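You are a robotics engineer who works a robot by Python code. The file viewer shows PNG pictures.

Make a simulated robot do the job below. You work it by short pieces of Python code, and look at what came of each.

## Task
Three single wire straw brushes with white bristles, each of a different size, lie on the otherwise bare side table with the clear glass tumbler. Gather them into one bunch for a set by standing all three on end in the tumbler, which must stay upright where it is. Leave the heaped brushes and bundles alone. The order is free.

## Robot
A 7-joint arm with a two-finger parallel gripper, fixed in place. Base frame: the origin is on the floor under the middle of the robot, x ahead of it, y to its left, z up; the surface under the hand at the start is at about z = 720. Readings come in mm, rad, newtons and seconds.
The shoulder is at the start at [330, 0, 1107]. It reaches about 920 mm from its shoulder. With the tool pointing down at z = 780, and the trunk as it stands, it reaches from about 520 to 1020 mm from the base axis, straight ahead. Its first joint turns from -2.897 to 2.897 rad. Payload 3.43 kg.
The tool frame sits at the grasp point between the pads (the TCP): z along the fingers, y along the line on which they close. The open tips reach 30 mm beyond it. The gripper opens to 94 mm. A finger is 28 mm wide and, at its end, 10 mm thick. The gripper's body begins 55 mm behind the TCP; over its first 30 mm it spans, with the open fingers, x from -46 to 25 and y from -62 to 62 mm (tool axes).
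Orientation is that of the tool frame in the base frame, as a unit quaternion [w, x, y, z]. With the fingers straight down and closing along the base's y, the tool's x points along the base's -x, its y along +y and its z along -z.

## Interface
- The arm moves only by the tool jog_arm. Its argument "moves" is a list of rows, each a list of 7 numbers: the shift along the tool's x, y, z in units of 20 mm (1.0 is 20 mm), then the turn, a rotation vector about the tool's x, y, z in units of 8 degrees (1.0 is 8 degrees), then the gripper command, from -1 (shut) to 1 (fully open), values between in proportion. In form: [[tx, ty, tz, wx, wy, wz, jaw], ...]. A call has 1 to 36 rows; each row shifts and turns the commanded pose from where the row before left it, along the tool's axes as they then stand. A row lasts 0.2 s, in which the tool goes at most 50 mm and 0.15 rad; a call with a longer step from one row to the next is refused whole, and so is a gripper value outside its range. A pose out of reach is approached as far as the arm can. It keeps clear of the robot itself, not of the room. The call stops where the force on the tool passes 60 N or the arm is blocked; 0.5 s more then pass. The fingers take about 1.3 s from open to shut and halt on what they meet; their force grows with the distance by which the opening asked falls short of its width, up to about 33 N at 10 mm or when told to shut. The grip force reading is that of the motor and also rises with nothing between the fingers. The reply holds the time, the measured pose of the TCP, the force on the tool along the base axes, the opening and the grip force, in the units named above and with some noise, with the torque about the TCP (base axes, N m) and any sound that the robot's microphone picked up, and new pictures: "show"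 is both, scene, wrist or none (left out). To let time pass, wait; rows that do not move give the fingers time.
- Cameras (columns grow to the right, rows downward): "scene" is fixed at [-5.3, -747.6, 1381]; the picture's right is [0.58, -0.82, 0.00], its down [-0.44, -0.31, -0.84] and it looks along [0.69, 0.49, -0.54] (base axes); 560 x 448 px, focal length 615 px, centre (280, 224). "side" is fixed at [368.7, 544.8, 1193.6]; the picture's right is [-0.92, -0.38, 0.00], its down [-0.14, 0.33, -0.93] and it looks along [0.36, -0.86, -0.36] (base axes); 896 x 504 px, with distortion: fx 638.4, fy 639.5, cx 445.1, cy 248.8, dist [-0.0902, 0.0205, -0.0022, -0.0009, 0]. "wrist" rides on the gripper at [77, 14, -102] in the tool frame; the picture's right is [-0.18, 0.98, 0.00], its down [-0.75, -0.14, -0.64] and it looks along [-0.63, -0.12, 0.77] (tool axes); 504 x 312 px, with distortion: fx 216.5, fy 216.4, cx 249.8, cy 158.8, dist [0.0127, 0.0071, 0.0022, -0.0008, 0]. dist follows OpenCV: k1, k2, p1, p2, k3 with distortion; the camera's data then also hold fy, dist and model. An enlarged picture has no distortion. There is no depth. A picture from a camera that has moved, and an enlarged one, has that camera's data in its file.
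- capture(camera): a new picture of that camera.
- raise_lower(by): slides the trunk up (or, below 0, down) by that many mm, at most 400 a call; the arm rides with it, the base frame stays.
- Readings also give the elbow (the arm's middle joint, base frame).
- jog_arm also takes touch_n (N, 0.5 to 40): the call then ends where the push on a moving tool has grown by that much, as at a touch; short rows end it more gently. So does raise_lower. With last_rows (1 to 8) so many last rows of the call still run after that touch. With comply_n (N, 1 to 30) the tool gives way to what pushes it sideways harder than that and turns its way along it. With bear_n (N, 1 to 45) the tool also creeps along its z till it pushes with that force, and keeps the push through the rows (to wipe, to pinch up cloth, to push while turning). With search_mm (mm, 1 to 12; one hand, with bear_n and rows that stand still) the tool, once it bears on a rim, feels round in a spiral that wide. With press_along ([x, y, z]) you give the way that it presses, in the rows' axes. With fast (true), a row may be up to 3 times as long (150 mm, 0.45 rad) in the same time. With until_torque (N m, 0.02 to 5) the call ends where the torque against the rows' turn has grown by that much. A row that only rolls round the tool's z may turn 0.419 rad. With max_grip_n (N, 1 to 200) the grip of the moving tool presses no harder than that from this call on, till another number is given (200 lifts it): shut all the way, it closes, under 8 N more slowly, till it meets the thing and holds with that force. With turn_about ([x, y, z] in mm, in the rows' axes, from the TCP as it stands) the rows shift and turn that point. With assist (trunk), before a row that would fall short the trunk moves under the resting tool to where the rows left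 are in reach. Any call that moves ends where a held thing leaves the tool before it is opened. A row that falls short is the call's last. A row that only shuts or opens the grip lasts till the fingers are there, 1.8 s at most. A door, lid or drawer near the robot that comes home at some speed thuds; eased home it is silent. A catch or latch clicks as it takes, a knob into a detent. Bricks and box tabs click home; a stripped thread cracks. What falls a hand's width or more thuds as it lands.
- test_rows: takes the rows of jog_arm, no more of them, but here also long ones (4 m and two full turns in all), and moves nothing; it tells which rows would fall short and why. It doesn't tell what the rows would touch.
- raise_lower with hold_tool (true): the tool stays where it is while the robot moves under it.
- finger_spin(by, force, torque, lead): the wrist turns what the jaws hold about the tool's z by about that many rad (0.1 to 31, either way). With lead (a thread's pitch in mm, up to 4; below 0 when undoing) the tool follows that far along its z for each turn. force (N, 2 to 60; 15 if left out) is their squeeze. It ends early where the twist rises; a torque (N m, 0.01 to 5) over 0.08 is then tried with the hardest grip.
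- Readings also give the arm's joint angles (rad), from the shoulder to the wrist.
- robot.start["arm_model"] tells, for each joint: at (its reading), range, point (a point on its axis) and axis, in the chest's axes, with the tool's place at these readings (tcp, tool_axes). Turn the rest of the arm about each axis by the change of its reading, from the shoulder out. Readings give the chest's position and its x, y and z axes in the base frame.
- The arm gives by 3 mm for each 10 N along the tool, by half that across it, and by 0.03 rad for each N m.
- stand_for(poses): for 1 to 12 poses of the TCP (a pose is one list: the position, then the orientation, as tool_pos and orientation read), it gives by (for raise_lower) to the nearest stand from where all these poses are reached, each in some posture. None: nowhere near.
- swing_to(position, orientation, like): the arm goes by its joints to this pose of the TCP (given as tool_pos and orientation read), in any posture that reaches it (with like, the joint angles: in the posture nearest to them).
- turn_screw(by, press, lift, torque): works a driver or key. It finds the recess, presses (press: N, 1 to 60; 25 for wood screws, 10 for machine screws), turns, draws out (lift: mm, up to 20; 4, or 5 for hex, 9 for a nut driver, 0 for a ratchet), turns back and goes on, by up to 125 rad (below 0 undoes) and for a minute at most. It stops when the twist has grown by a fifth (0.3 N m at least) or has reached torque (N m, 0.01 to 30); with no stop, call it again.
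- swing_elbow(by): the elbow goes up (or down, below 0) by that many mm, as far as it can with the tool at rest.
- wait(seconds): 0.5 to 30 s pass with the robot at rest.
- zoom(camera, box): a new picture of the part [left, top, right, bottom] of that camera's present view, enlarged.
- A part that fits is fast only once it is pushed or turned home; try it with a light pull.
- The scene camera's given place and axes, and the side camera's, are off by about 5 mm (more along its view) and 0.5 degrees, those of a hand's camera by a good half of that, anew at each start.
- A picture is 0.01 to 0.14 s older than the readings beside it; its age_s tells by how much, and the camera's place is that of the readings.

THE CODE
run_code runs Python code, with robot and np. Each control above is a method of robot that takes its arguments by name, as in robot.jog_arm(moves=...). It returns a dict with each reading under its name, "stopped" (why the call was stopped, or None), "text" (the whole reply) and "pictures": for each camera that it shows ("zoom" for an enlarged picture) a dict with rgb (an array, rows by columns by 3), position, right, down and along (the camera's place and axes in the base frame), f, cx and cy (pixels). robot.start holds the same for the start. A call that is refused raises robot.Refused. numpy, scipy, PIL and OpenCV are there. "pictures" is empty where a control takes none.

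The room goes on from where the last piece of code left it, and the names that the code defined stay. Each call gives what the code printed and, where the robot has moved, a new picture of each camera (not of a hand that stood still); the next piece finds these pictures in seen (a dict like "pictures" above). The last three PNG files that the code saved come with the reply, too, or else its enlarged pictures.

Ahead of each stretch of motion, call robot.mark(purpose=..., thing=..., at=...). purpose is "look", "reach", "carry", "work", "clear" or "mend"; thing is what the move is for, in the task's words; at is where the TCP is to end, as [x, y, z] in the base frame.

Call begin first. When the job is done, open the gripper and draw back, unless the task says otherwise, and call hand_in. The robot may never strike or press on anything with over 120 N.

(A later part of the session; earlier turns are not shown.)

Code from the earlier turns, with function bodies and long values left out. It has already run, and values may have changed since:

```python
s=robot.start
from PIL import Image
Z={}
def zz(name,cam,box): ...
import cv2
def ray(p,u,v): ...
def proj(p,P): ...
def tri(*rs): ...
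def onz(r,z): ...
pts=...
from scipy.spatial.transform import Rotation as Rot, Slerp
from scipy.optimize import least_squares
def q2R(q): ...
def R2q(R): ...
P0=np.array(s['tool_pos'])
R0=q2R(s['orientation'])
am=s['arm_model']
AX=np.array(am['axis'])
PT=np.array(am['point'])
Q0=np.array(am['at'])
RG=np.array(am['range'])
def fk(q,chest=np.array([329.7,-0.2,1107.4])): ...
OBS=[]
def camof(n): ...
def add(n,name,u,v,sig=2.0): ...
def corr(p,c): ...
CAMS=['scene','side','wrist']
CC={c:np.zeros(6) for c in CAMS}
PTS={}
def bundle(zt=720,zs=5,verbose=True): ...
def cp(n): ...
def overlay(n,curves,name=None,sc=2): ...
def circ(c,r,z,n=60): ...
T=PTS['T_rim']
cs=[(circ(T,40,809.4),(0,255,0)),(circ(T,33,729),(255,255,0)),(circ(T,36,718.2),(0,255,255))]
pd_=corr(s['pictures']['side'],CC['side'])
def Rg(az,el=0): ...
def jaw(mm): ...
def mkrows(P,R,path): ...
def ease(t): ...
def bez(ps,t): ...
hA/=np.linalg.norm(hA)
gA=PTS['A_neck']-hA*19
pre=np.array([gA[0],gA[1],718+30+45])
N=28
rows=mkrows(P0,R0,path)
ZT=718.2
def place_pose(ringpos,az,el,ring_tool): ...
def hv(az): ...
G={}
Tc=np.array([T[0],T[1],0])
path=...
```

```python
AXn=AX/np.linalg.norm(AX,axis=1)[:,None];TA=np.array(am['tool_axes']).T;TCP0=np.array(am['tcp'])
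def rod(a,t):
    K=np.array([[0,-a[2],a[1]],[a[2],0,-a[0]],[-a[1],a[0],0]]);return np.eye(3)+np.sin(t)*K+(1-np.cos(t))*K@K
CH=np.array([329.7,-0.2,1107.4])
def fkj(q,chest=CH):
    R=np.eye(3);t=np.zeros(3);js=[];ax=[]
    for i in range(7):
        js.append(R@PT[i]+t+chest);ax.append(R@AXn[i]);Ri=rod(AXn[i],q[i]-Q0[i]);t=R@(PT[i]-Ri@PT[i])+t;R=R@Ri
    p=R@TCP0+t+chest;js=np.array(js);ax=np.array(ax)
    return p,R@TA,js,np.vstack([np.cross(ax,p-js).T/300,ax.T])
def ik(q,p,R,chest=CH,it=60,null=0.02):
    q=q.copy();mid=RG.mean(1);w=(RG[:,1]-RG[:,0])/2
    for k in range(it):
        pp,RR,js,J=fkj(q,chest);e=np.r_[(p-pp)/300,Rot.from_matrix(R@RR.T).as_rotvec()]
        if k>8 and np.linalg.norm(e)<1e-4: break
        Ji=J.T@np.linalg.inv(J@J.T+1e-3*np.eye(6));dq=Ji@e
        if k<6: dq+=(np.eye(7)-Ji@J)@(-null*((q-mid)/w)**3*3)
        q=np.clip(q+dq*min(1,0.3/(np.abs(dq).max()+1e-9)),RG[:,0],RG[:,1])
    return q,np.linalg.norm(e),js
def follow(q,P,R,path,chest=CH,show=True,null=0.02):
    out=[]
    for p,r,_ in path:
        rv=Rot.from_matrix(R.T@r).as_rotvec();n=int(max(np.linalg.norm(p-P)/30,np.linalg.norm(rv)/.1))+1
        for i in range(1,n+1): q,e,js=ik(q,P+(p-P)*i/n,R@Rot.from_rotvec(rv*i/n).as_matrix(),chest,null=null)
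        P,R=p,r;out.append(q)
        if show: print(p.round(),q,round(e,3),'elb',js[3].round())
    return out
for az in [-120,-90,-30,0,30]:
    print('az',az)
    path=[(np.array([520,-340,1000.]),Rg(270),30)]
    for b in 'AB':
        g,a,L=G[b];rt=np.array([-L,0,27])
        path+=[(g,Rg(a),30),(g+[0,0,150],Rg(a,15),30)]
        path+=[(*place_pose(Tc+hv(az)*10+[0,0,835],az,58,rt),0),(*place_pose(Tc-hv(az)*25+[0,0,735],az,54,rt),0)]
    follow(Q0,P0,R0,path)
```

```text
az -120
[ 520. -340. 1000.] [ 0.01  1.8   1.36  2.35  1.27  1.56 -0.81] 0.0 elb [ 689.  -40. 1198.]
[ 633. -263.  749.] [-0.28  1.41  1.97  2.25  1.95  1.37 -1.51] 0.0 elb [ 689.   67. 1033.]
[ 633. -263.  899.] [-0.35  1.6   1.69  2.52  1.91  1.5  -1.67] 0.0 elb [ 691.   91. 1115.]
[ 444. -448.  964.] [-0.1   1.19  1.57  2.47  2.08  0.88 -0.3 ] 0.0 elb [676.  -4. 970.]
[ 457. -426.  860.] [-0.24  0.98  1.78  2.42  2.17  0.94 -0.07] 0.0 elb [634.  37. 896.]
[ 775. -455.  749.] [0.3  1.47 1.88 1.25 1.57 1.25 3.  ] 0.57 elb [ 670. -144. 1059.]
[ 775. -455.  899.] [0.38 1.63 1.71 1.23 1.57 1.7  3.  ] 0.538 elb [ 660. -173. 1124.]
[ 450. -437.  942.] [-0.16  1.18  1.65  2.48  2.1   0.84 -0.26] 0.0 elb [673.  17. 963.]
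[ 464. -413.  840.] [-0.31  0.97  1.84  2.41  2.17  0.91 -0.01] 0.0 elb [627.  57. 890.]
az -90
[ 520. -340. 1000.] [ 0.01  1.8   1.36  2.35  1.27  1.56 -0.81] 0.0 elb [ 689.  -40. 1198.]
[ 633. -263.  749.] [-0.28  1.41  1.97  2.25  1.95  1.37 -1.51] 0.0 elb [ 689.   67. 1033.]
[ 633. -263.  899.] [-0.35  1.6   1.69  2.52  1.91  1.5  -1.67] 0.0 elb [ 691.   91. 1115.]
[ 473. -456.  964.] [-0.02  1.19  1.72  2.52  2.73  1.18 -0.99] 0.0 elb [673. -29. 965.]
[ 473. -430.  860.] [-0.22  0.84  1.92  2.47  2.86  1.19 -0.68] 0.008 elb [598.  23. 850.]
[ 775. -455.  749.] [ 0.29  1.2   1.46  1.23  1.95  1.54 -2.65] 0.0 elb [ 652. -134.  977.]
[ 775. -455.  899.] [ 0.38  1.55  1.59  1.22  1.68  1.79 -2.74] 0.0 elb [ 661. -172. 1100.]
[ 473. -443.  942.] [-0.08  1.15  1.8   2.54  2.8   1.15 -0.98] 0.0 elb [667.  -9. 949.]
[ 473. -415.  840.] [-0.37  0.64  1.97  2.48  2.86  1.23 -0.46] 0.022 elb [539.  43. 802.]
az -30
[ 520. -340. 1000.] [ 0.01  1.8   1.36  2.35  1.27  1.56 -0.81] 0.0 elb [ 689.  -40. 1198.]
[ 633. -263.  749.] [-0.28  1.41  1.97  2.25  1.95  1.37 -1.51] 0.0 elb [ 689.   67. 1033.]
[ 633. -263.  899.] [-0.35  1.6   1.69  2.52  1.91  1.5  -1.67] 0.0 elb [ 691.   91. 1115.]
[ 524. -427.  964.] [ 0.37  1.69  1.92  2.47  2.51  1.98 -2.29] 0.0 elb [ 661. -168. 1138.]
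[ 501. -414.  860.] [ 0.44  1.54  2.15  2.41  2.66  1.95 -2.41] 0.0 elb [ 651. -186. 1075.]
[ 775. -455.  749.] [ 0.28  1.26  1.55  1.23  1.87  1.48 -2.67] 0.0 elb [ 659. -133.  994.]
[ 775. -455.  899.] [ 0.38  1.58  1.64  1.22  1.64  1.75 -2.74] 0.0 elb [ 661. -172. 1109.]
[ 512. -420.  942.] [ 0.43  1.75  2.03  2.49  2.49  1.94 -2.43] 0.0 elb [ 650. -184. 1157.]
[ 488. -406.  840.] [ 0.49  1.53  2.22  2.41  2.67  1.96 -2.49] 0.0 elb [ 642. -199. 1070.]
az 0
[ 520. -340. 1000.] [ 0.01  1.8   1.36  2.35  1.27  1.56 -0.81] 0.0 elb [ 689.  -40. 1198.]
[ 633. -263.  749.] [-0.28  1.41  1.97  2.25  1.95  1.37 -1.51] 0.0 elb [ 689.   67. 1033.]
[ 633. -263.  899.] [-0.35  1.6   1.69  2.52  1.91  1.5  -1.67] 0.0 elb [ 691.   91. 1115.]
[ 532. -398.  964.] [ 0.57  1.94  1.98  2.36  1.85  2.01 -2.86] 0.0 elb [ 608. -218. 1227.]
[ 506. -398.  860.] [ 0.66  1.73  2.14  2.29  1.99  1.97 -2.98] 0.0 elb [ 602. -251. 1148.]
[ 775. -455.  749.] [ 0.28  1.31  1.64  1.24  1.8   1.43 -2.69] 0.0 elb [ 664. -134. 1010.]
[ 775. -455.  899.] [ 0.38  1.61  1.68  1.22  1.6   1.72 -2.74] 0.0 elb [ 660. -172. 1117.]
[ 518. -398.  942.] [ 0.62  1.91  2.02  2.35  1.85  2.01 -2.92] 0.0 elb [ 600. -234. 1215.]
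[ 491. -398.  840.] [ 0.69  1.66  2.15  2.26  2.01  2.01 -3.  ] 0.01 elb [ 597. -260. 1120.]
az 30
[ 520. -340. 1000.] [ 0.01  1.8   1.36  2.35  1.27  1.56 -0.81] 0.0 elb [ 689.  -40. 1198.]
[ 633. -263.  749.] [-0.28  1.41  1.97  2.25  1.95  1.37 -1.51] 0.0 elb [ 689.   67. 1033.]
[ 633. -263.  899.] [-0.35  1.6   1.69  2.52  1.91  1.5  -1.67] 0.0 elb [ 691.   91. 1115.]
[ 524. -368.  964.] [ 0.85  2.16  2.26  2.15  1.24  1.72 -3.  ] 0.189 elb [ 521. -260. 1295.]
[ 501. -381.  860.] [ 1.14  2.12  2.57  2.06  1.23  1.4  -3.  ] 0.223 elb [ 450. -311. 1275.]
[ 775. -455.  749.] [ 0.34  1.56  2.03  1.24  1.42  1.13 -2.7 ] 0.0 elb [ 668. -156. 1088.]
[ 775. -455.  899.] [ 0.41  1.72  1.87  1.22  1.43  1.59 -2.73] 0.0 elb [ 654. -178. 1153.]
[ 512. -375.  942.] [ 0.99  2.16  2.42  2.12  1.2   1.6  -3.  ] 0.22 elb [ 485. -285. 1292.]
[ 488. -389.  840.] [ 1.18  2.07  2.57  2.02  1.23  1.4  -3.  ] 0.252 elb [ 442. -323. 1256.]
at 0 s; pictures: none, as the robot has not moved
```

```python
FL=np.diag([-1.,-1,1])
def Rr(az,el=0): return Rg(az,el)@FL
def ppose(ringpos,R,rt): return np.array(ringpos)-R@rt,R
for az in [110,130,150,170]:
  print('az',az)
  for b2 in 'CB':
    path=[(np.array([520,-340,1000.]),Rr(-20),30)]
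    for b in 'A'+b2:
        g,a,L=G[b];rt=np.array([L,0,27])
        path+=[(g,Rr(a),30),(g+[0,0,80],Rr(a,0),30),(np.array([620,-340,930.]),Rr((a+az)/2,30),0)]
        path+=[(*ppose(Tc+hv(az)*10+[0,0,835],Rr(az,65),rt),0),(*ppose(Tc-hv(az)*25+[0,0,735],Rr(az,54),rt),0)]
        p,r,_=path[-1];path+=[(p-r[:,2]*60+[0,0,40],Rr(az,45),30)]
    if b2=='C' or az==150: follow(Q0,P0,R0,path)
    print(az,b2,robot.test_rows(moves=mkrows(P0,R0,path))['text'])
```

```text
az 110
[ 520. -340. 1000.] [0.02 1.73 1.32 2.35 1.29 1.63 1.09] 0.0 elb [ 694.  -45. 1174.]
[ 633. -263.  749.] [-0.26  1.45  2.    2.25  1.94  1.32  1.61] 0.0 elb [ 692.   63. 1048.]
[ 633. -263.  829.] [-0.29  1.57  1.82  2.33  1.74  1.39  1.6 ] 0.0 elb [ 696.   69. 1099.]
[ 620. -340.  930.] [0.19 1.85 1.78 2.16 1.52 1.76 0.14] 0.0 elb [ 675. -103. 1204.]
[ 459. -358.  969.] [ 0.6   1.83  1.88  1.59  0.42  2.01 -0.95] 0.0 elb [ 608. -233. 1193.]
[ 462. -367.  860.] [ 0.57  1.64  1.88  1.64  0.76  1.83 -0.94] 0.0 elb [ 623. -229. 1123.]
[ 479. -413.  935.] [ 0.57  1.75  1.75  1.57  0.77  1.89 -0.94] 0.0 elb [ 617. -230. 1168.]
[ 891. -106.  749.] [-0.49  1.45  1.86  1.6   1.71  1.29  0.57] 0.0 elb [ 671.  140. 1052.]
[ 891. -106.  829.] [-0.52  1.55  1.75  1.68  1.61  1.4   0.56] 0.0 elb [ 670.  151. 1093.]
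[ 620. -340.  930.] [ 0.21  1.81  1.73  1.84  1.12  1.81 -0.54] 0.0 elb [ 676. -111. 1188.]
[ 459. -360.  964.] [ 0.6   1.82  1.89  1.58  0.43  2.01 -0.94] 0.001 elb [ 608. -235. 1189.]
[ 463. -370.  856.] [ 0.58  1.63  1.89  1.62  0.77  1.83 -0.93] 0.0 elb [ 621. -232. 1120.]
[ 480. -416.  931.] [ 0.58  1.75  1.76  1.56  0.78  1.89 -0.93] 0.0 elb [ 615. -233. 1165.]
110 C every row is in reach
110 B every row is in reach
az 130
[ 520. -340. 1000.] [0.02 1.73 1.32 2.35 1.29 1.63 1.09] 0.0 elb [ 694.  -45. 1174.]
[ 633. -263.  749.] [-0.26  1.45  2.    2.25  1.94  1.32  1.61] 0.0 elb [ 692.   63. 1048.]
[ 633. -263.  829.] [-0.29  1.57  1.82  2.33  1.74  1.39  1.6 ] 0.0 elb [ 696.   69. 1099.]
[ 620. -340.  930.] [0.21 1.86 1.78 2.1  1.43 1.77 0.02] 0.0 elb [ 672. -110. 1205.]
[ 446. -365.  969.] [ 0.45  1.72  1.72  1.61  0.37  1.87 -1.24] 0.0 elb [ 645. -193. 1157.]
[ 452. -373.  860.] [ 0.44  1.57  1.78  1.66  0.71  1.71 -1.2 ] 0.0 elb [ 649. -192. 1098.]
[ 483. -410.  935.] [ 0.45  1.69  1.66  1.6   0.72  1.79 -1.21] 0.0 elb [ 646. -193. 1149.]
[ 891. -106.  749.] [-0.49  1.45  1.86  1.6   1.71  1.29  0.57] 0.0 elb [ 671.  140. 1051.]
[ 891. -106.  829.] [-0.52  1.55  1.75  1.68  1.61  1.4   0.56] 0.0 elb [ 670.  151. 1093.]
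[ 620. -340.  930.] [ 0.19  1.79  1.72  1.81  1.06  1.79 -0.67] 0.0 elb [ 679. -105. 1184.]
[ 447. -367.  964.] [ 0.44  1.68  1.69  1.6   0.41  1.88 -1.27] 0.0 elb [ 648. -192. 1143.]
[ 454. -375.  856.] [ 0.44  1.55  1.77  1.65  0.73  1.73 -1.2 ] 0.0 elb [ 649. -192. 1091.]
[ 485. -412.  931.] [ 0.45  1.68  1.66  1.59  0.74  1.79 -1.21] 0.0 elb [ 645. -195. 1144.]
130 C every row is in reach
130 B every row is in reach
az 150
[ 520. -340. 1000.] [0.02 1.73 1.32 2.35 1.29 1.63 1.09] 0.0 elb [ 694.  -45. 1174.]
[ 633. -263.  749.] [-0.26  1.45  2.    2.25  1.94  1.32  1.61] 0.0 elb [ 692.   63. 1048.]
[ 633. -263.  829.] [-0.29  1.57  1.82  2.33  1.74  1.39  1.6 ] 0.0 elb [ 696.   69. 1099.]
[ 620. -340.  930.] [ 0.22  1.86  1.78  2.03  1.34  1.78 -0.1 ] 0.0 elb [ 671. -115. 1206.]
[ 436. -376.  969.] [ 0.3   1.65  1.63  1.7   0.37  1.63 -1.47] 0.0 elb [ 671. -147. 1134.]
[ 445. -381.  860.] [ 0.31  1.52  1.73  1.74  0.7   1.51 -1.43] 0.0 elb [ 671. -149. 1083.]
[ 487. -406.  935.] [ 0.3   1.65  1.6   1.7   0.71  1.61 -1.47] 0.0 elb [ 672. -146. 1137.]
[ 891. -106.  749.] [-0.49  1.45  1.86  1.6   1.71  1.29  0.57] 0.0 elb [ 671.  140. 1051.]
[ 891. -106.  829.] [-0.52  1.55  1.75  1.68  1.61  1.4   0.56] 0.0 elb [ 670.  151. 1092.]
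[ 620. -340.  930.] [ 0.17  1.78  1.7   1.78  1.02  1.77 -0.8 ] 0.0 elb [ 683.  -97. 1179.]
[ 438. -377.  964.] [ 0.3   1.61  1.6   1.69  0.41  1.65 -1.49] 0.0 elb [ 673. -145. 1120.]
[ 448. -383.  856.] [ 0.31  1.5   1.72  1.73  0.72  1.53 -1.43] 0.0 elb [ 670. -148. 1076.]
[ 490. -407.  931.] [ 0.3   1.64  1.6   1.69  0.73  1.62 -1.47] 0.0 elb [ 672. -147. 1132.]
150 C every row is in reach
[ 520. -340. 1000.] [0.02 1.73 1.32 2.35 1.29 1.63 1.09] 0.0 elb [ 694.  -45. 1174.]
[ 633. -263.  749.] [-0.26  1.45  2.    2.25  1.94  1.32  1.61] 0.0 elb [ 692.   63. 1048.]
[ 633. -263.  829.] [-0.29  1.57  1.82  2.33  1.74  1.39  1.6 ] 0.0 elb [ 696.   69. 1099.]
[ 620. -340.  930.] [ 0.22  1.86  1.78  2.03  1.34  1.78 -0.1 ] 0.0 elb [ 671. -115. 1206.]
[ 436. -376.  969.] [ 0.3   1.65  1.63  1.7   0.37  1.63 -1.47] 0.0 elb [ 671. -147. 1134.]
[ 445. -381.  860.] [ 0.31  1.52  1.73  1.74  0.7   1.51 -1.43] 0.0 elb [ 671. -149. 1083.]
[ 487. -406.  935.] [ 0.3   1.65  1.6   1.7   0.71  1.61 -1.47] 0.0 elb [ 672. -146. 1137.]
[ 775. -455.  749.] [0.29 1.41 1.79 1.24 1.65 1.31 0.44] 0.0 elb [ 669. -139. 1041.]
[ 775. -455.  829.] [0.25 1.52 1.71 1.34 1.59 1.42 0.4 ] 0.0 elb [ 679. -128. 1083.]
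[ 620. -340.  930.] [ 0.19  1.79  1.72  1.8   1.05  1.79 -0.7 ] 0.0 elb [ 680. -104. 1183.]
[ 445. -382.  946.] [ 0.31  1.59  1.64  1.65  0.43  1.66 -1.45] 0.0 elb [ 671. -150. 1113.]
[ 458. -389.  840.] [ 0.33  1.48  1.74  1.67  0.74  1.55 -1.39] 0.0 elb [ 667. -154. 1068.]
[ 500. -413.  915.] [ 0.32  1.62  1.63  1.64  0.75  1.63 -1.43] 0.0 elb [ 670. -152. 1124.]
150 B every row is in reach
az 170
[ 520. -340. 1000.] [0.02 1.73 1.32 2.35 1.29 1.63 1.09] 0.0 elb [ 694.  -45. 1174.]
[ 633. -263.  749.] [-0.26  1.45  2.    2.25  1.94  1.32  1.61] 0.0 elb [ 692.   63. 1048.]
[ 633. -263.  829.] [-0.29  1.57  1.82  2.33  1.74  1.39  1.6 ] 0.0 elb [ 696.   69. 1099.]
[ 620. -340.  930.] [ 0.23  1.86  1.78  1.97  1.27  1.78 -0.22] 0.0 elb [ 670. -117. 1204.]
[ 431. -390.  969.] [ 0.16  1.59  1.57  1.84  0.43  1.34 -1.67] 0.0 elb [ 690.  -96. 1115.]
[ 441. -392.  860.] [ 0.18  1.5   1.72  1.86  0.73  1.25 -1.65] 0.0 elb [ 687. -103. 1077.]
[ 489. -400.  935.] [ 0.15  1.64  1.59  1.85  0.73  1.37 -1.72] 0.0 elb [ 690.  -93. 1134.]
[ 891. -106.  749.] [-0.49  1.44  1.86  1.6   1.71  1.29  0.57] 0.0 elb [ 670.  140. 1050.]
[ 891. -106.  829.] [-0.52  1.55  1.75  1.68  1.62  1.4   0.56] 0.0 elb [ 670.  151. 1092.]
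[ 620. -340.  930.] [ 0.14  1.76  1.68  1.77  0.98  1.74 -0.94] 0.0 elb [ 686.  -87. 1174.]
[ 433. -391.  964.] [ 0.15  1.55  1.55  1.83  0.47  1.36 -1.7 ] 0.0 elb [ 690.  -94. 1101.]
[ 444. -393.  856.] [ 0.18  1.48  1.71  1.85  0.75  1.27 -1.66] 0.0 elb [ 686. -101. 1068.]
[ 492. -401.  931.] [ 0.15  1.63  1.58  1.84  0.75  1.38 -1.72] 0.0 elb [ 690.  -92. 1128.]
170 C every row is in reach
170 B every row is in reach
at 0 s; pictures: scene, wrist, side
```

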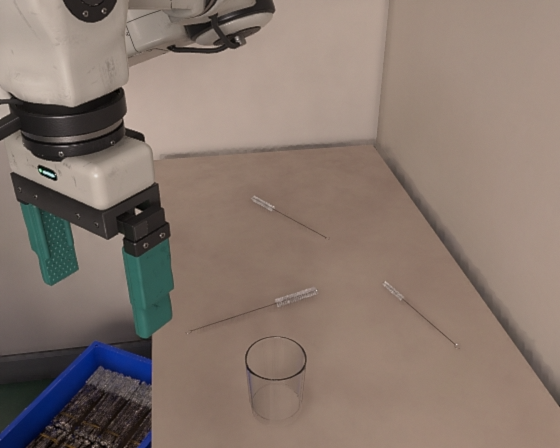

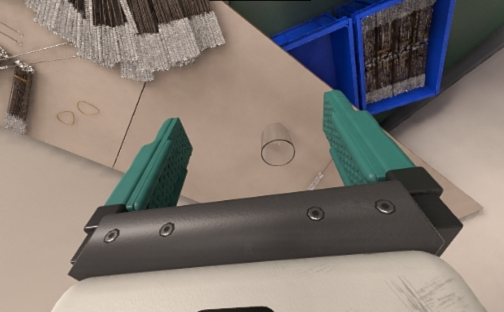

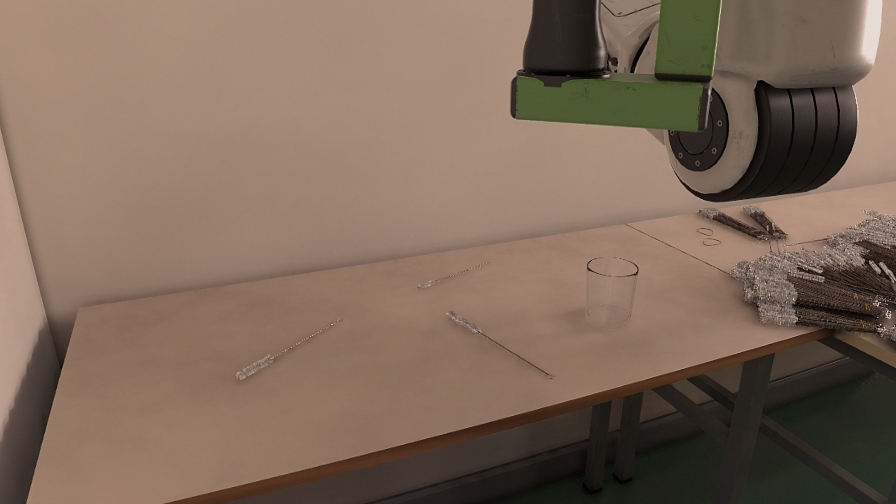

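```python
CUR=[P0.copy(),R0.copy(),94.]
def run(path,test=True,**kw):
    global last
    rows=mkrows(CUR[0],CUR[1],path)
    a=np.array(rows);print('rows',len(rows),'max step',round(np.linalg.norm(a[:,:3],axis=1).max()*20,1),round(np.radians(np.linalg.norm(a[:,3:6],axis=1).max()*8),3))
    if test:
        t=robot.test_rows(moves=rows)['text']
        if 'every row' not in t: print(t);return None
    last=robot.jog_arm(moves=rows,**kw)
    p=np.array(last['tool_pos']);R=q2R(last['orientation'])
    print(last['text']);print('err',p-path[-1][0],np.degrees(Rot.from_matrix(R@path[-1][1].T).as_rotvec()))
    if last['stopped']: CUR[:]=[p,R,path[-1][2]]
    else: CUR[:]=[path[-1][0].copy(),path[-1][1].copy(),path[-1][2]]
    return last
gA,azA,LA=G['A']
pre=np.array([gA[0],gA[1],ZT+30+35])
N=22;path=[]
for i in range(1,N+1):
    t=ease(i/N)
    path.append((bez([P0,[450,-420,1060],pre+[0,0,150],pre],t),Rr(azA*min(1,t*1.1)),94+(30-94)*min(1,t*1.5)))
robot.mark(purpose='reach',thing='large straw brush',at=[float(v) for v in gA])
run(path)
```

```text
rows 22 max step 42.2 0.039
time_s: 4.8
tool_pos: [633.2, -261.9, 784.2]
orientation: [-0.002, 0.258, 0.966, 0.0]
force: [-0.2, 0.2, 0.1]
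moment: [0.0, -0.01, 0.0]
opening: 29.5
grasp_force: 0.1
joint angles: [-0.318, 1.347, 1.829, 2.29, 1.904, 1.529, 1.655]
elbow: [683.3, 74.8, 1016.4]
joints allow a turn about the tool's z of: [1.396, -4.887]
trunk travel left (down, up): [-302.0, 308.0]
chest position: [329.8, -0.2, 1107.1]
chest axes: [[1.0, 0.0, -0.0002], [0.0, 1.0, 0.0], [0.0002, 0.0, 1.0]]
err [-0.09  1.04  1.  ] [0.06 0.22 0.13]
at 5 s; pictures: scene, wrist, side
```

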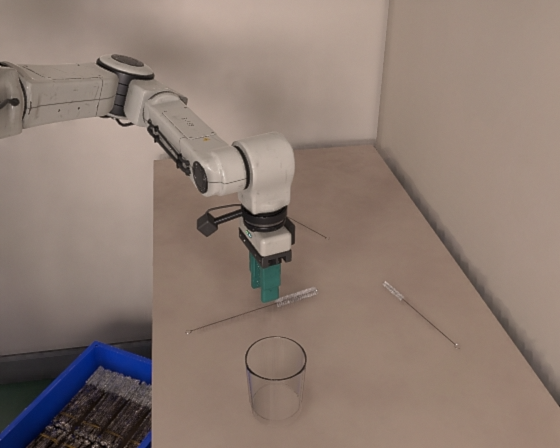

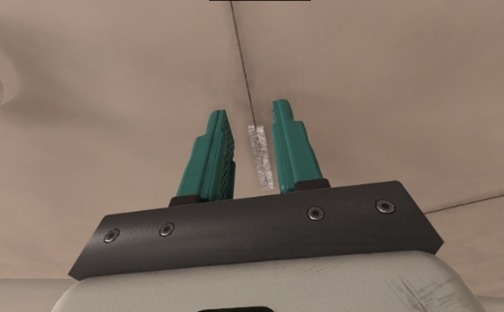

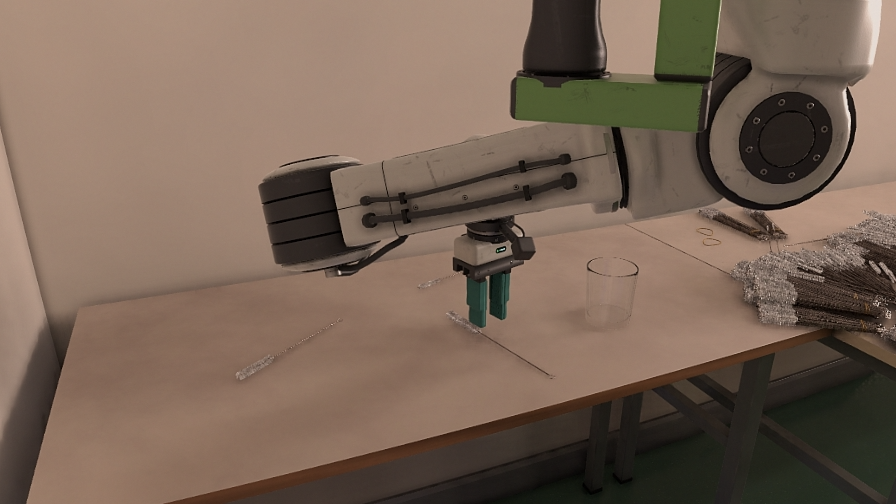

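```python
P1=np.array(last['tool_pos']);R1=q2R(last['orientation'])
zz('w1','wrist',[175,85,335,195])
zz('s1','scene',[235,255,328,330])
zz('d1','side',[420,270,570,355])
```

```text
w1 (313, 504, 3) {'position': array([ 574.6, -211. ,  886.5]), 'right': array([ 0.65,  0.76, -0.  ]), 'down': array([ 0.59, -0.5 ,  0.64]), 'along': array([ 0.49, -0.41, -0.77]), 'f': 615.2, 'cx': 237.0, 'cy': 209.8, 'age_s': 0.031}
s1 (448, 560, 3) {'position': array([  -5.3, -747.6, 1381. ]), 'right': array([ 0.58, -0.82,  0.  ]), 'down': array([-0.44, -0.31, -0.84]), 'along': array([ 0.69,  0.49, -0.54]), 'f': 3676.2, 'cx': 271.0, 'cy': -185.2, 'age_s': 0.037}
d1 (506, 896, 3) {'position': array([ 368.7,  544.8, 1193.6]), 'right': array([-0.92, -0.38,  0.  ]), 'down': array([-0.14,  0.33, -0.93]), 'along': array([ 0.36, -0.86, -0.36]), 'f': 3765.2, 'cx': 151.1, 'cy': -125.0, 'age_s': 0.027}
at 5 s; pictures: w1.png, s1.png, d1.png
```

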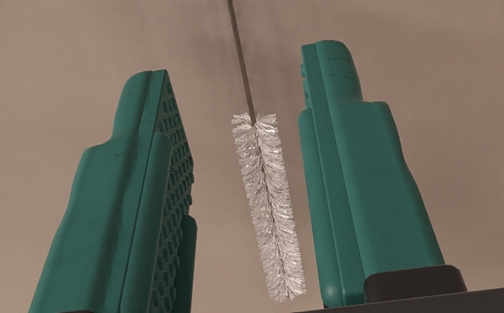

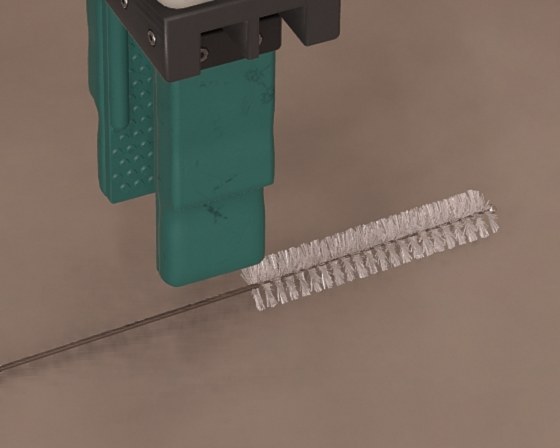

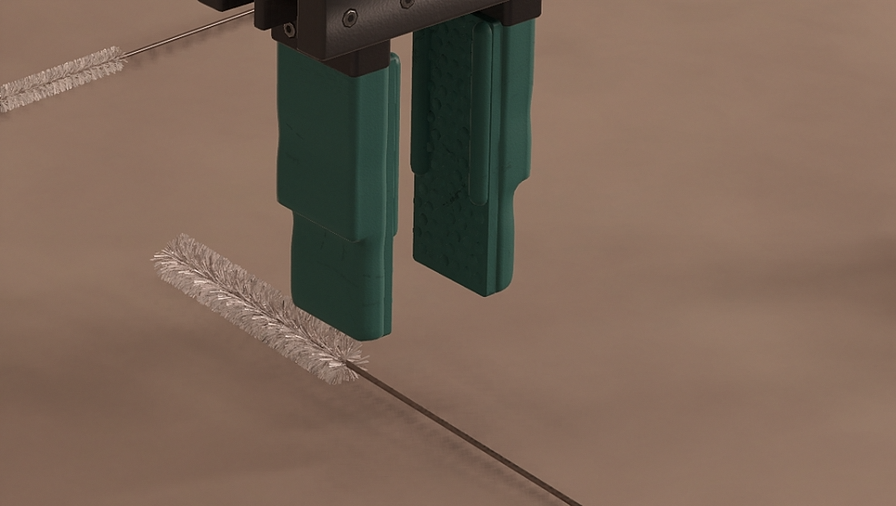

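```python
FP={'0':(P0,R0,93.9),'1':(P1,R1,29.5)}
OBS[:]=[(c,p,(n+'0' if n[0]=='F' else n),u,v,sg) for c,p,n,u,v,sg in OBS]
for n,k,u,v in [('w1','F+-1',166,69),('w1','F--1',193,163),('w1','F++1',302,45),('s1','F++1',113,203),('d1','F+-1',486,297),('d1','F--1',414,259),('d1','F++1',391,334)]: add(n,k,u,v,2)
add('w1','A_neck',253,122,2);add('w1','A_tip',287,296,4);add('s1','A_neck',254,287,3);add('s1','A_tip',493,210,3)
def bundle(zt=720,zs=5,verbose=True):
    names=sorted({o[2] for o in OBS if o[2][0]!='F'})
    x0=[np.zeros(18),[1,zt]]+[tri(*[ray(o[1],o[3],o[4]) for o in OBS if o[2]==n])[0] for n in names]
    x0=np.concatenate(x0)
    def f(x):
        cc={c:x[6*i:6*i+6] for i,c in enumerate(CAMS)}; P={n:x[20+3*i:23+3*i] for i,n in enumerate(names)}
        r=[]
        for cam,p,n,u,v,sg in OBS:
            if n[0]=='F':
                Pp,Rp,op=FP[n[3:]];X=Pp+Rp@np.array([14*(1 if n[1]=='+' else -1),(op/2+x[18])*(1 if n[2]=='+' else -1),30])
            else: X=P[n]
            r+=list((proj(corr(p,cc[cam]),X)-[u,v])/sg)
        for c in CAMS:
            k=0.6 if c=='wrist' else 1
            r+=list(cc[c]/(k*np.array([4,4,7,.007,.007,.007])))
        r+=[(x[18]-.5)/1.0,(x[19]-zt)/zs]
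        r+=[(P[n][2]-x[19]-0.8)/0.5 for n in names if n.endswith('ring')]
        return np.array(r)
    so=least_squares(f,x0,x_scale='jac');x=so.x
    sd=np.sqrt(np.diag(np.linalg.inv(so.jac.T@so.jac)))
    for i,c in enumerate(CAMS): CC[c]=x[6*i:6*i+6]; print(c,CC[c][:3],np.degrees(CC[c][3:]))
    print('padoff,table',x[18:20],sd[18:20],'cost',so.cost)
    for i,n in enumerate(names): PTS[n]=x[20+3*i:23+3*i]; print(n,PTS[n],sd[20+3*i:23+3*i])
    for i,o in enumerate(OBS):
        if np.abs(so.fun[2*i:2*i+2]).max()>1.5: print('res',o[0],o[2],so.fun[2*i:2*i+2]*o[5])
bundle()
for k in ['A_ring','A_neck','A_tip']: print(k,R1.T@(PTS[k]-P1))
```

```text
scene [-0.91 -2.87  7.81] [ 0.72 -0.14 -0.03]
side [ 0.39  1.9  -2.55] [-0.03  0.07  0.29]
wrist [-1.7  -1.08  0.89] [-0.27 -0.17 -0.05]
padoff,table [  1.19 719.8 ] [0.25 0.61] cost 10.030387906369423
A_neck [ 651.24 -273.21  725.34] [0.6  0.58 0.8 ]
A_ring [ 517.3  -196.2   720.58] [0.62 0.83 0.55]
A_tip [ 716.82 -310.41  727.85] [1.19 0.92 1.18]
B_neck [ 783.97 -438.66  723.5 ] [1.31 1.31 1.1 ]
B_ring [ 730.84 -556.14  720.5 ] [1.22 1.2  0.7 ]
B_tip [ 806.04 -390.83  724.26] [1.29 1.29 1.09]
C_neck [895.82 -88.14 726.46] [1.47 1.49 1.23]
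C_ring [ 873.32 -235.2   720.71] [1.02 1.   0.68]
C_tip [907.59 -23.18 727.62] [1.59 1.62 1.31]
T_floor [ 474.05 -399.26  730.24] [1.35 1.69 1.51]
T_rim [ 473.76 -398.52  810.85] [0.74 0.88 0.81]
A_ring [132.98  -0.77  64.13]
A_neck [-21.5   -0.75  58.77]
A_tip [-96.89  -0.31  55.97]
at 5 s; pictures: none, as the robot has not moved
```

```python
ZT=719.8
def gpose(b,back=19):
    h=PTS[b+'_neck']-PTS[b+'_ring'];L=np.linalg.norm(h);h/=L
    g=PTS[b+'_neck']-h*back;return np.array([g[0],g[1],ZT+30.7]),np.degrees(np.arctan2(h[1],h[0])),L-back
def line(p,R,j,N):
    rv=Rot.from_matrix(CUR[1].T@R).as_rotvec()
    return [(CUR[0]+(p-CUR[0])*ease(i/N),CUR[1]@Rot.from_rotvec(rv*ease(i/N)).as_matrix(),CUR[2]+(j-CUR[2])*i/N) for i in range(1,N+1)]
gA,azA,LA=gpose('A',20)
print(gA)
run(line(gA+[0,-.5,-0.3],Rr(azA),18,4),touch_n=3)
```

```text
[ 633.9  -263.25  750.5 ]
rows 4 max step 11.3 0.001
time_s: 6.6
tool_pos: [635.6, -261.7, 750.9]
orientation: [-0.001, 0.258, 0.966, -0.001]
force: [-0.1, -0.6, -0.3]
moment: [-0.02, 0.03, 0.0]
opening: 17.5
grasp_force: 0.0
joint angles: [-0.321, 1.295, 1.899, 2.246, 1.988, 1.496, 1.677]
elbow: [676.9, 76.8, 994.9]
joints allow a turn about the tool's z of: [1.396, -4.887]
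trunk travel left (down, up): [-302.0, 308.0]
chest position: [329.8, -0.2, 1107.0]
chest axes: [[1.0, 0.0, -0.0002], [0.0, 1.0, 0.0], [0.0002, 0.0, 1.0]]
err [1.7  2.05 0.7 ] [-0.08  0.14 -0.01]
at 7 s; pictures: scene, wrist, side
```

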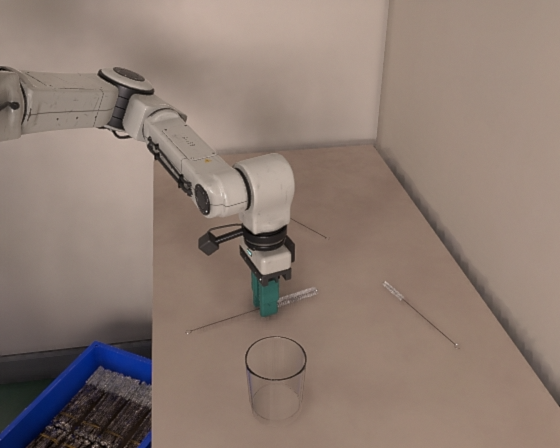

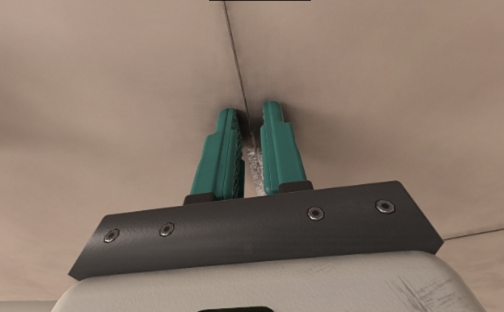

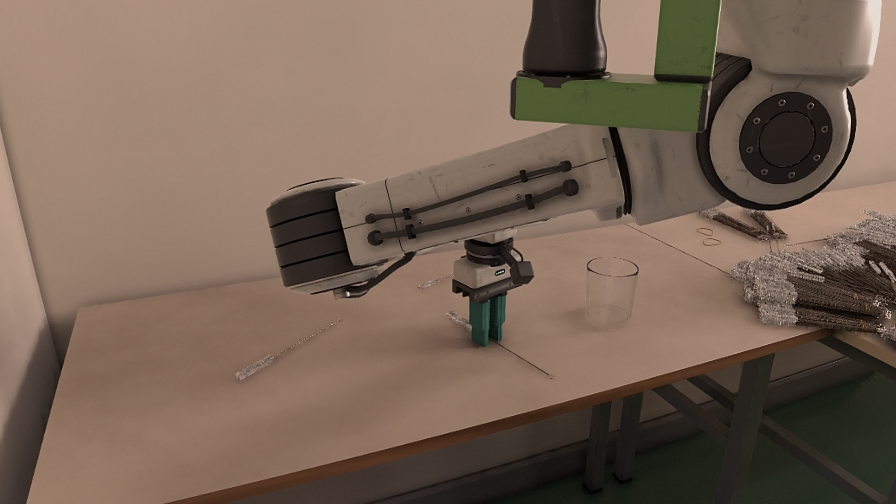

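```python
zz('w2','wrist',[195,85,305,160])
zz('d2','side',[430,300,550,368])
P2=np.array(last['tool_pos']);R2=q2R(last['orientation'])
for k in ['A_ring','A_neck','A_tip']: print(k,R2.T@(PTS[k]-P2))
```

```text
w2 (313, 504, 3) {'position': array([ 575.7, -210.6,  851.7]), 'right': array([ 0.65,  0.76, -0.  ]), 'down': array([ 0.59, -0.5 ,  0.64]), 'along': array([ 0.49, -0.42, -0.77]), 'f': 901.3, 'cx': 251.0, 'cy': 307.5, 'age_s': 0.021}
d2 (506, 896, 3) {'position': array([ 368.7,  544.8, 1193.6]), 'right': array([-0.92, -0.38,  0.  ]), 'down': array([-0.14,  0.33, -0.93]), 'along': array([ 0.36, -0.86, -0.36]), 'f': 4697.0, 'cx': 114.7, 'cy': -376.7, 'age_s': 0.017}
A_ring [135.16  -2.14  30.52]
A_neck [-19.33  -2.12  25.53]
A_tip [-94.72  -1.68  22.92]
at 7 s; pictures: w2.png, d2.png
```

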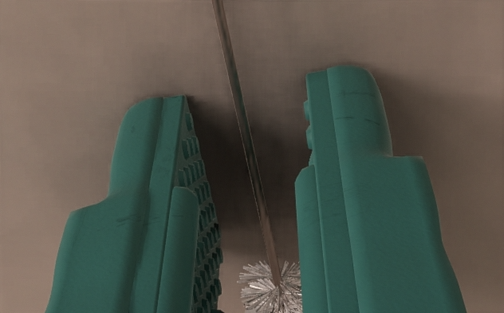

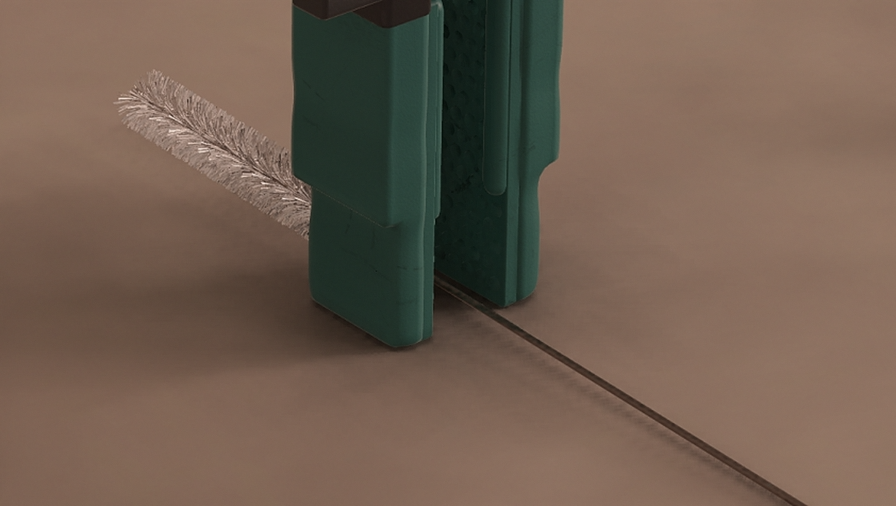

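```python
run([(CUR[0],CUR[1],0)],test=False)
zz('w3','wrist',[195,85,305,160])
zz('d3','side',[430,300,570,388])
```

```text
rows 1 max step 0.0 0.0
time_s: 7.6
tool_pos: [635.9, -261.6, 750.9]
orientation: [-0.001, 0.258, 0.966, -0.001]
force: [-0.7, -0.1, 2.1]
mean force: [0.21, 0.38, 0.73]
moment: [0.0, -0.05, 0.01]
opening: 0.0
grasp_force: 26.0
joint angles: [-0.321, 1.295, 1.899, 2.246, 1.988, 1.496, 1.677]
elbow: [676.9, 76.8, 994.9]
joints allow a turn about the tool's z of: [1.396, -4.887]
trunk travel left (down, up): [-302.0, 308.0]
chest position: [329.8, -0.2, 1107.0]
chest axes: [[1.0, 0.0, -0.0002], [0.0, 1.0, 0.0], [0.0002, 0.0, 1.0]]
err [2.   2.15 0.7 ] [-0.08  0.14 -0.01]
w3 (313, 504, 3) {'position': array([ 575.9, -210.5,  851.6]), 'right': array([ 0.65,  0.76, -0.  ]), 'down': array([ 0.58, -0.5 ,  0.64]), 'along': array([ 0.49, -0.42, -0.77]), 'f': 901.3, 'cx': 251.0, 'cy': 307.5, 'age_s': 0.023}
d3 (506, 896, 3) {'position': array([ 368.7,  544.8, 1193.6]), 'right': array([-0.92, -0.38,  0.  ]), 'down': array([-0.14,  0.33, -0.93]), 'along': array([ 0.36, -0.86, -0.36]), 'f': 3618.7, 'cx': 133.7, 'cy': -290.3, 'age_s': 0.019}
at 8 s; pictures: scene, wrist, side, w3.png, d3.png
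```

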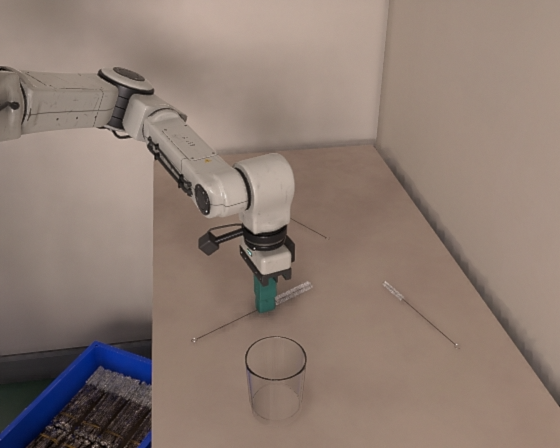

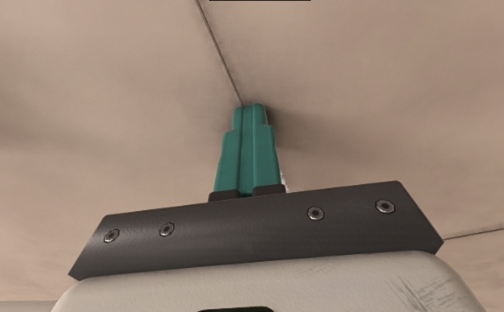

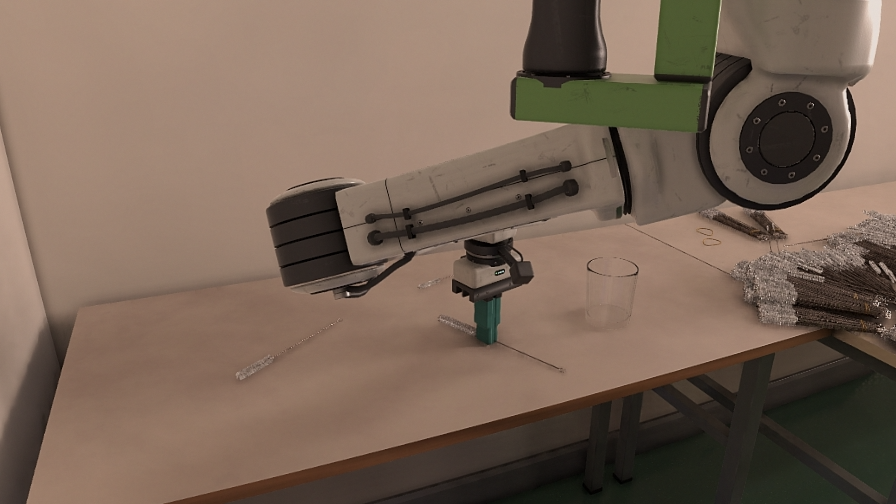

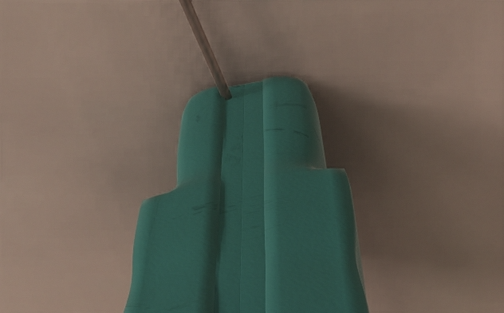

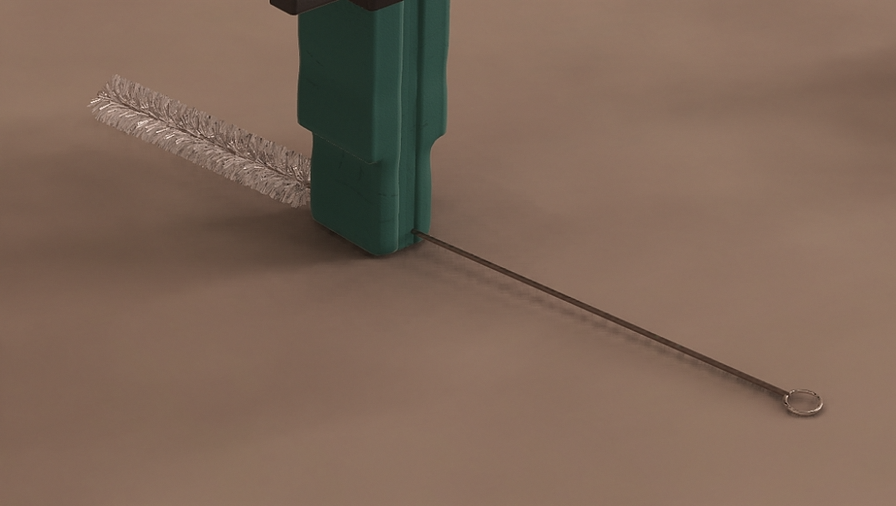

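```python
def sync(): CUR[0]=np.array(last['tool_pos']);CUR[1]=q2R(last['orientation'])
sync()
Tc=np.array([473.9,-398.7,0])
pl,_=ppose(Tc-hv(140)*25+[0,0,738],Rr(140,54),np.array([135,0,30]))
robot.mark(purpose='carry',thing='large straw brush',at=[float(v) for v in pl])
run(line(CUR[0]+[0,0,40],CUR[1],0,5))
zz('w4','wrist',[150,0,350,200])
zz('d4','side',[430,275,580,360])
zz('s4','scene',[175,245,335,360])
```

```text
rows 5 max step 11.8 0.0
time_s: 8.9
tool_pos: [634.2, -262.7, 790.2]
orientation: [-0.001, 0.258, 0.966, -0.001]
force: [-0.5, 0.7, 0.0]
moment: [-0.03, 0.01, 0.02]
opening: 0.0
grasp_force: 26.1
joint angles: [-0.316, 1.354, 1.815, 2.292, 1.892, 1.532, 1.655]
elbow: [682.7, 77.9, 1017.8]
joints allow a turn about the tool's z of: [1.396, -4.712]
trunk travel left (down, up): [-302.0, 308.0]
chest position: [329.8, -0.2, 1107.0]
chest axes: [[1.0, 0.0, -0.0002], [0.0, 1.0, 0.0], [0.0002, 0.0, 1.0]]
err [-1.7 -1.1 -0.7] [0. 0. 0.]
w4 (313, 504, 3) {'position': array([ 576.6, -212.6,  890.8]), 'right': array([ 0.65,  0.76, -0.  ]), 'down': array([ 0.59, -0.5 ,  0.64]), 'along': array([ 0.49, -0.42, -0.77]), 'f': 339.7, 'cx': 251.4, 'cy': 248.0, 'age_s': 0.049}
d4 (506, 896, 3) {'position': array([ 368.7,  544.8, 1193.6]), 'right': array([-0.92, -0.38,  0.  ]), 'down': array([-0.14,  0.33, -0.93]), 'along': array([ 0.36, -0.86, -0.36]), 'f': 3761.4, 'cx': 91.6, 'cy': -154.5, 'age_s': 0.045}
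s4 (448, 560, 3) {'position': array([  -5.3, -747.6, 1381. ]), 'right': array([ 0.58, -0.82,  0.  ]), 'down': array([-0.44, -0.31, -0.84]), 'along': array([ 0.69,  0.49, -0.54]), 'f': 2154.0, 'cx': 367.5, 'cy': -50.8, 'age_s': 0.022}
at 9 s; pictures: scene, wrist, side, w4.png, d4.png, s4.png
```

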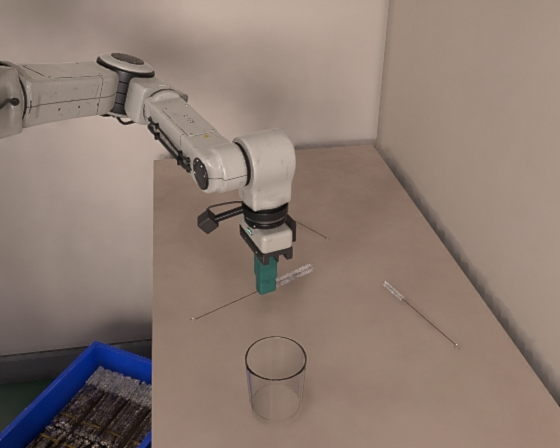

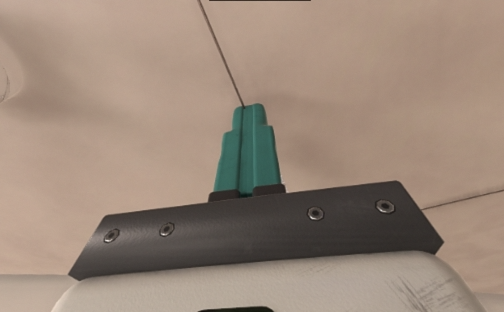

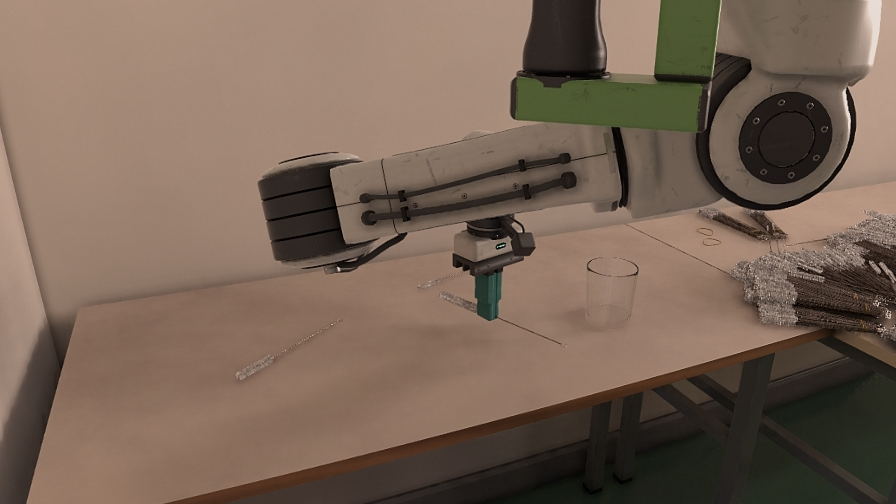

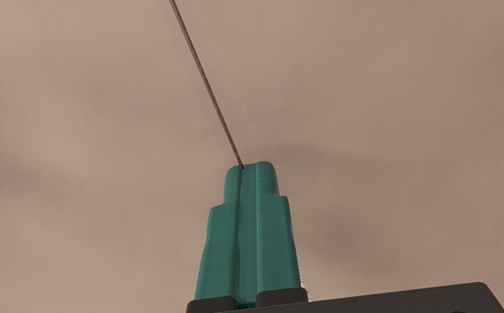

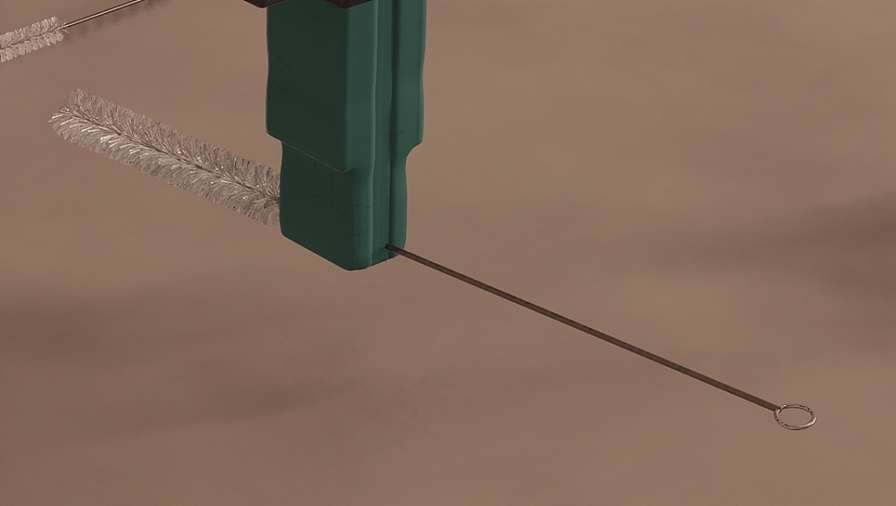

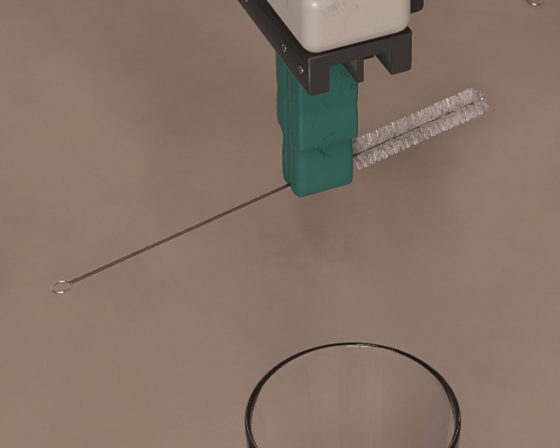

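```python
CUR[0]=gA+[0,-.5,39.7];CUR[1]=Rr(azA)
def meas(*obs):
    X,e=tri(*[ray(cp(n),u,v) for n,u,v in obs]);Xt=q2R(last['orientation']).T@(X-np.array(last['tool_pos']));print(X,np.array(e),'tool',Xt);return X,Xt
_,ringT=meas(('s4',61,287),('d4',795,417));_,tipT=meas(('s4',482,97),('d4',62,107))
def bframe(ringT,tipT):
    x=(tipT-ringT);x/=np.linalg.norm(x);y=np.cross([0,0,1.],x);y/=np.linalg.norm(y);return np.array([x,y,np.cross(x,y)]).T
BF=bframe(ringT,tipT)
def bpose(ring,az,el):
    R=Rg(az,el)@BF.T;return np.array(ring)-R@ringT,R
def azel(R):
    x=(R@BF)[:,0];return np.degrees(np.arctan2(x[1],x[0])),np.degrees(np.arcsin(x[2]))
def carry(az,el,ring,N,up=130,over=40):
    a0,e0=azel(CUR[1]);pe,Re=bpose(ring,az,el);path=[]
    dR=Rot.from_matrix((Rg(a0,e0)@BF.T).T@CUR[1]).as_rotvec()
    for i in range(1,N+1):
        t=ease(i/N);te=ease(t)
        p=bez([CUR[0],CUR[0]+[0,0,up],pe+(CUR[0]-pe)*[.35,.35,0]+[0,0,over],pe],t)
        R=Rg(a0+(az-a0)*t,e0+(el-e0)*te)@BF.T@Rot.from_rotvec(dR*(1-t)).as_matrix()
        path.append((p,R,0))
    return path
AZ_A=150
path=carry(AZ_A,62,Tc+hv(AZ_A)*5+[0,0,828],36)
for p,R,_ in path[::3]+path[-1:]: print(p,'ring',p+R@ringT,'tip',p+R@tipT)
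follow(np.array(last['joint angles']),CUR[0],CUR[1],path[::4]+path[-1:])
rows=np.array(mkrows(CUR[0],CUR[1],path));print(np.radians(np.linalg.norm(rows[:,3:6],axis=1).max()*8))
```

```text
[ 508.22 -217.3   760.27] [0.26 0.26] tool [131.79 -23.38  30.17]
[ 723.77 -295.51  767.77] [0.3 0.3] tool [-94.03  16.27  22.26]
[ 633.9  -263.75  791.09] ring [ 507.69 -219.18  760.91] tip [ 723.75 -295.91  768.83]
[ 633.45 -264.    803.39] ring [ 503.69 -231.63  772.74] tip [ 726.02 -287.51  781.48]
[ 630.29 -265.78  827.14] ring [ 497.55 -258.69  793.15] tip [ 726.16 -271.31  807.62]
[ 621.32 -270.82  857.84] ring [ 494.   -298.39  814.75] tip [ 716.35 -250.67  845.01]
[ 604.51 -280.27  890.72] ring [ 497.92 -343.43  831.77] tip [ 689.03 -230.69  890.06]
[ 579.93 -294.09  921.23] ring [ 509.54 -381.16  841.92] tip [ 641.04 -219.2   937.37]
[ 549.79 -311.03  945.64] ring [ 520.97 -401.06  846.19] tip [ 578.2  -223.83  980.16]
[ 517.75 -329.05  961.66] ring [ 521.76 -403.78  846.66] tip [ 513.76 -245.25 1012.29]
[ 487.78 -345.89  968.8 ] ring [ 509.73 -399.33  844.35] tip [ 459.46 -275.52 1030.83]
[ 463.12 -359.76  968.62] ring [ 492.41 -396.14  839.61] tip [ 419.57 -304.74 1037.02]
[ 445.65 -369.58  964.35] ring [ 478.35 -395.68  833.67] tip [ 393.24 -326.95 1035.33]
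[ 436.05 -374.97  960.06] ring [ 470.94 -396.09  829.05] tip [ 379.08 -339.76 1031.59]
[ 434.17 -376.03  959.02] ring [ 469.57 -396.2   828.  ] tip [ 376.3  -342.35 1030.56]
[ 634. -264.  791.] [-0.31  1.39  1.83  2.29  1.88  1.5   1.63] 0.0 elb [ 687.   74. 1031.]
[ 633. -264.  810.] [-0.3   1.45  1.81  2.32  1.83  1.48  1.46] 0.0 elb [ 692.   73. 1055.]
[ 625. -269.  847.] [-0.26  1.55  1.77  2.38  1.78  1.49  1.07] 0.0 elb [ 697.   60. 1094.]
[ 605. -280.  891.] [-0.12  1.7   1.72  2.41  1.66  1.59  0.49] 0.0 elb [ 700.    8. 1149.]
[ 570. -299.  930.] [ 0.13  1.86  1.7   2.28  1.32  1.74 -0.06] 0.0 elb [ 679.  -84. 1207.]
[ 528. -323.  957.] [ 0.36  1.89  1.74  1.98  0.91  1.88 -0.47] 0.0 elb [ 649. -158. 1219.]
[ 488. -346.  969.] [ 0.43  1.82  1.73  1.74  0.6   1.92 -0.83] 0.0 elb [ 643. -183. 1193.]
[ 456. -364.  967.] [ 0.38  1.72  1.66  1.68  0.47  1.8  -1.12] 0.0 elb [ 657. -171. 1158.]
[ 438. -374.  961.] [ 0.31  1.65  1.61  1.73  0.46  1.64 -1.29] 0.0 elb [ 671. -149. 1134.]
[ 434. -376.  959.] [ 0.29  1.63  1.6   1.75  0.47  1.6  -1.34] 0.0 elb [ 674. -142. 1127.]
0.13962128488452213
at 9 s; pictures: none, as the robot has not moved
```

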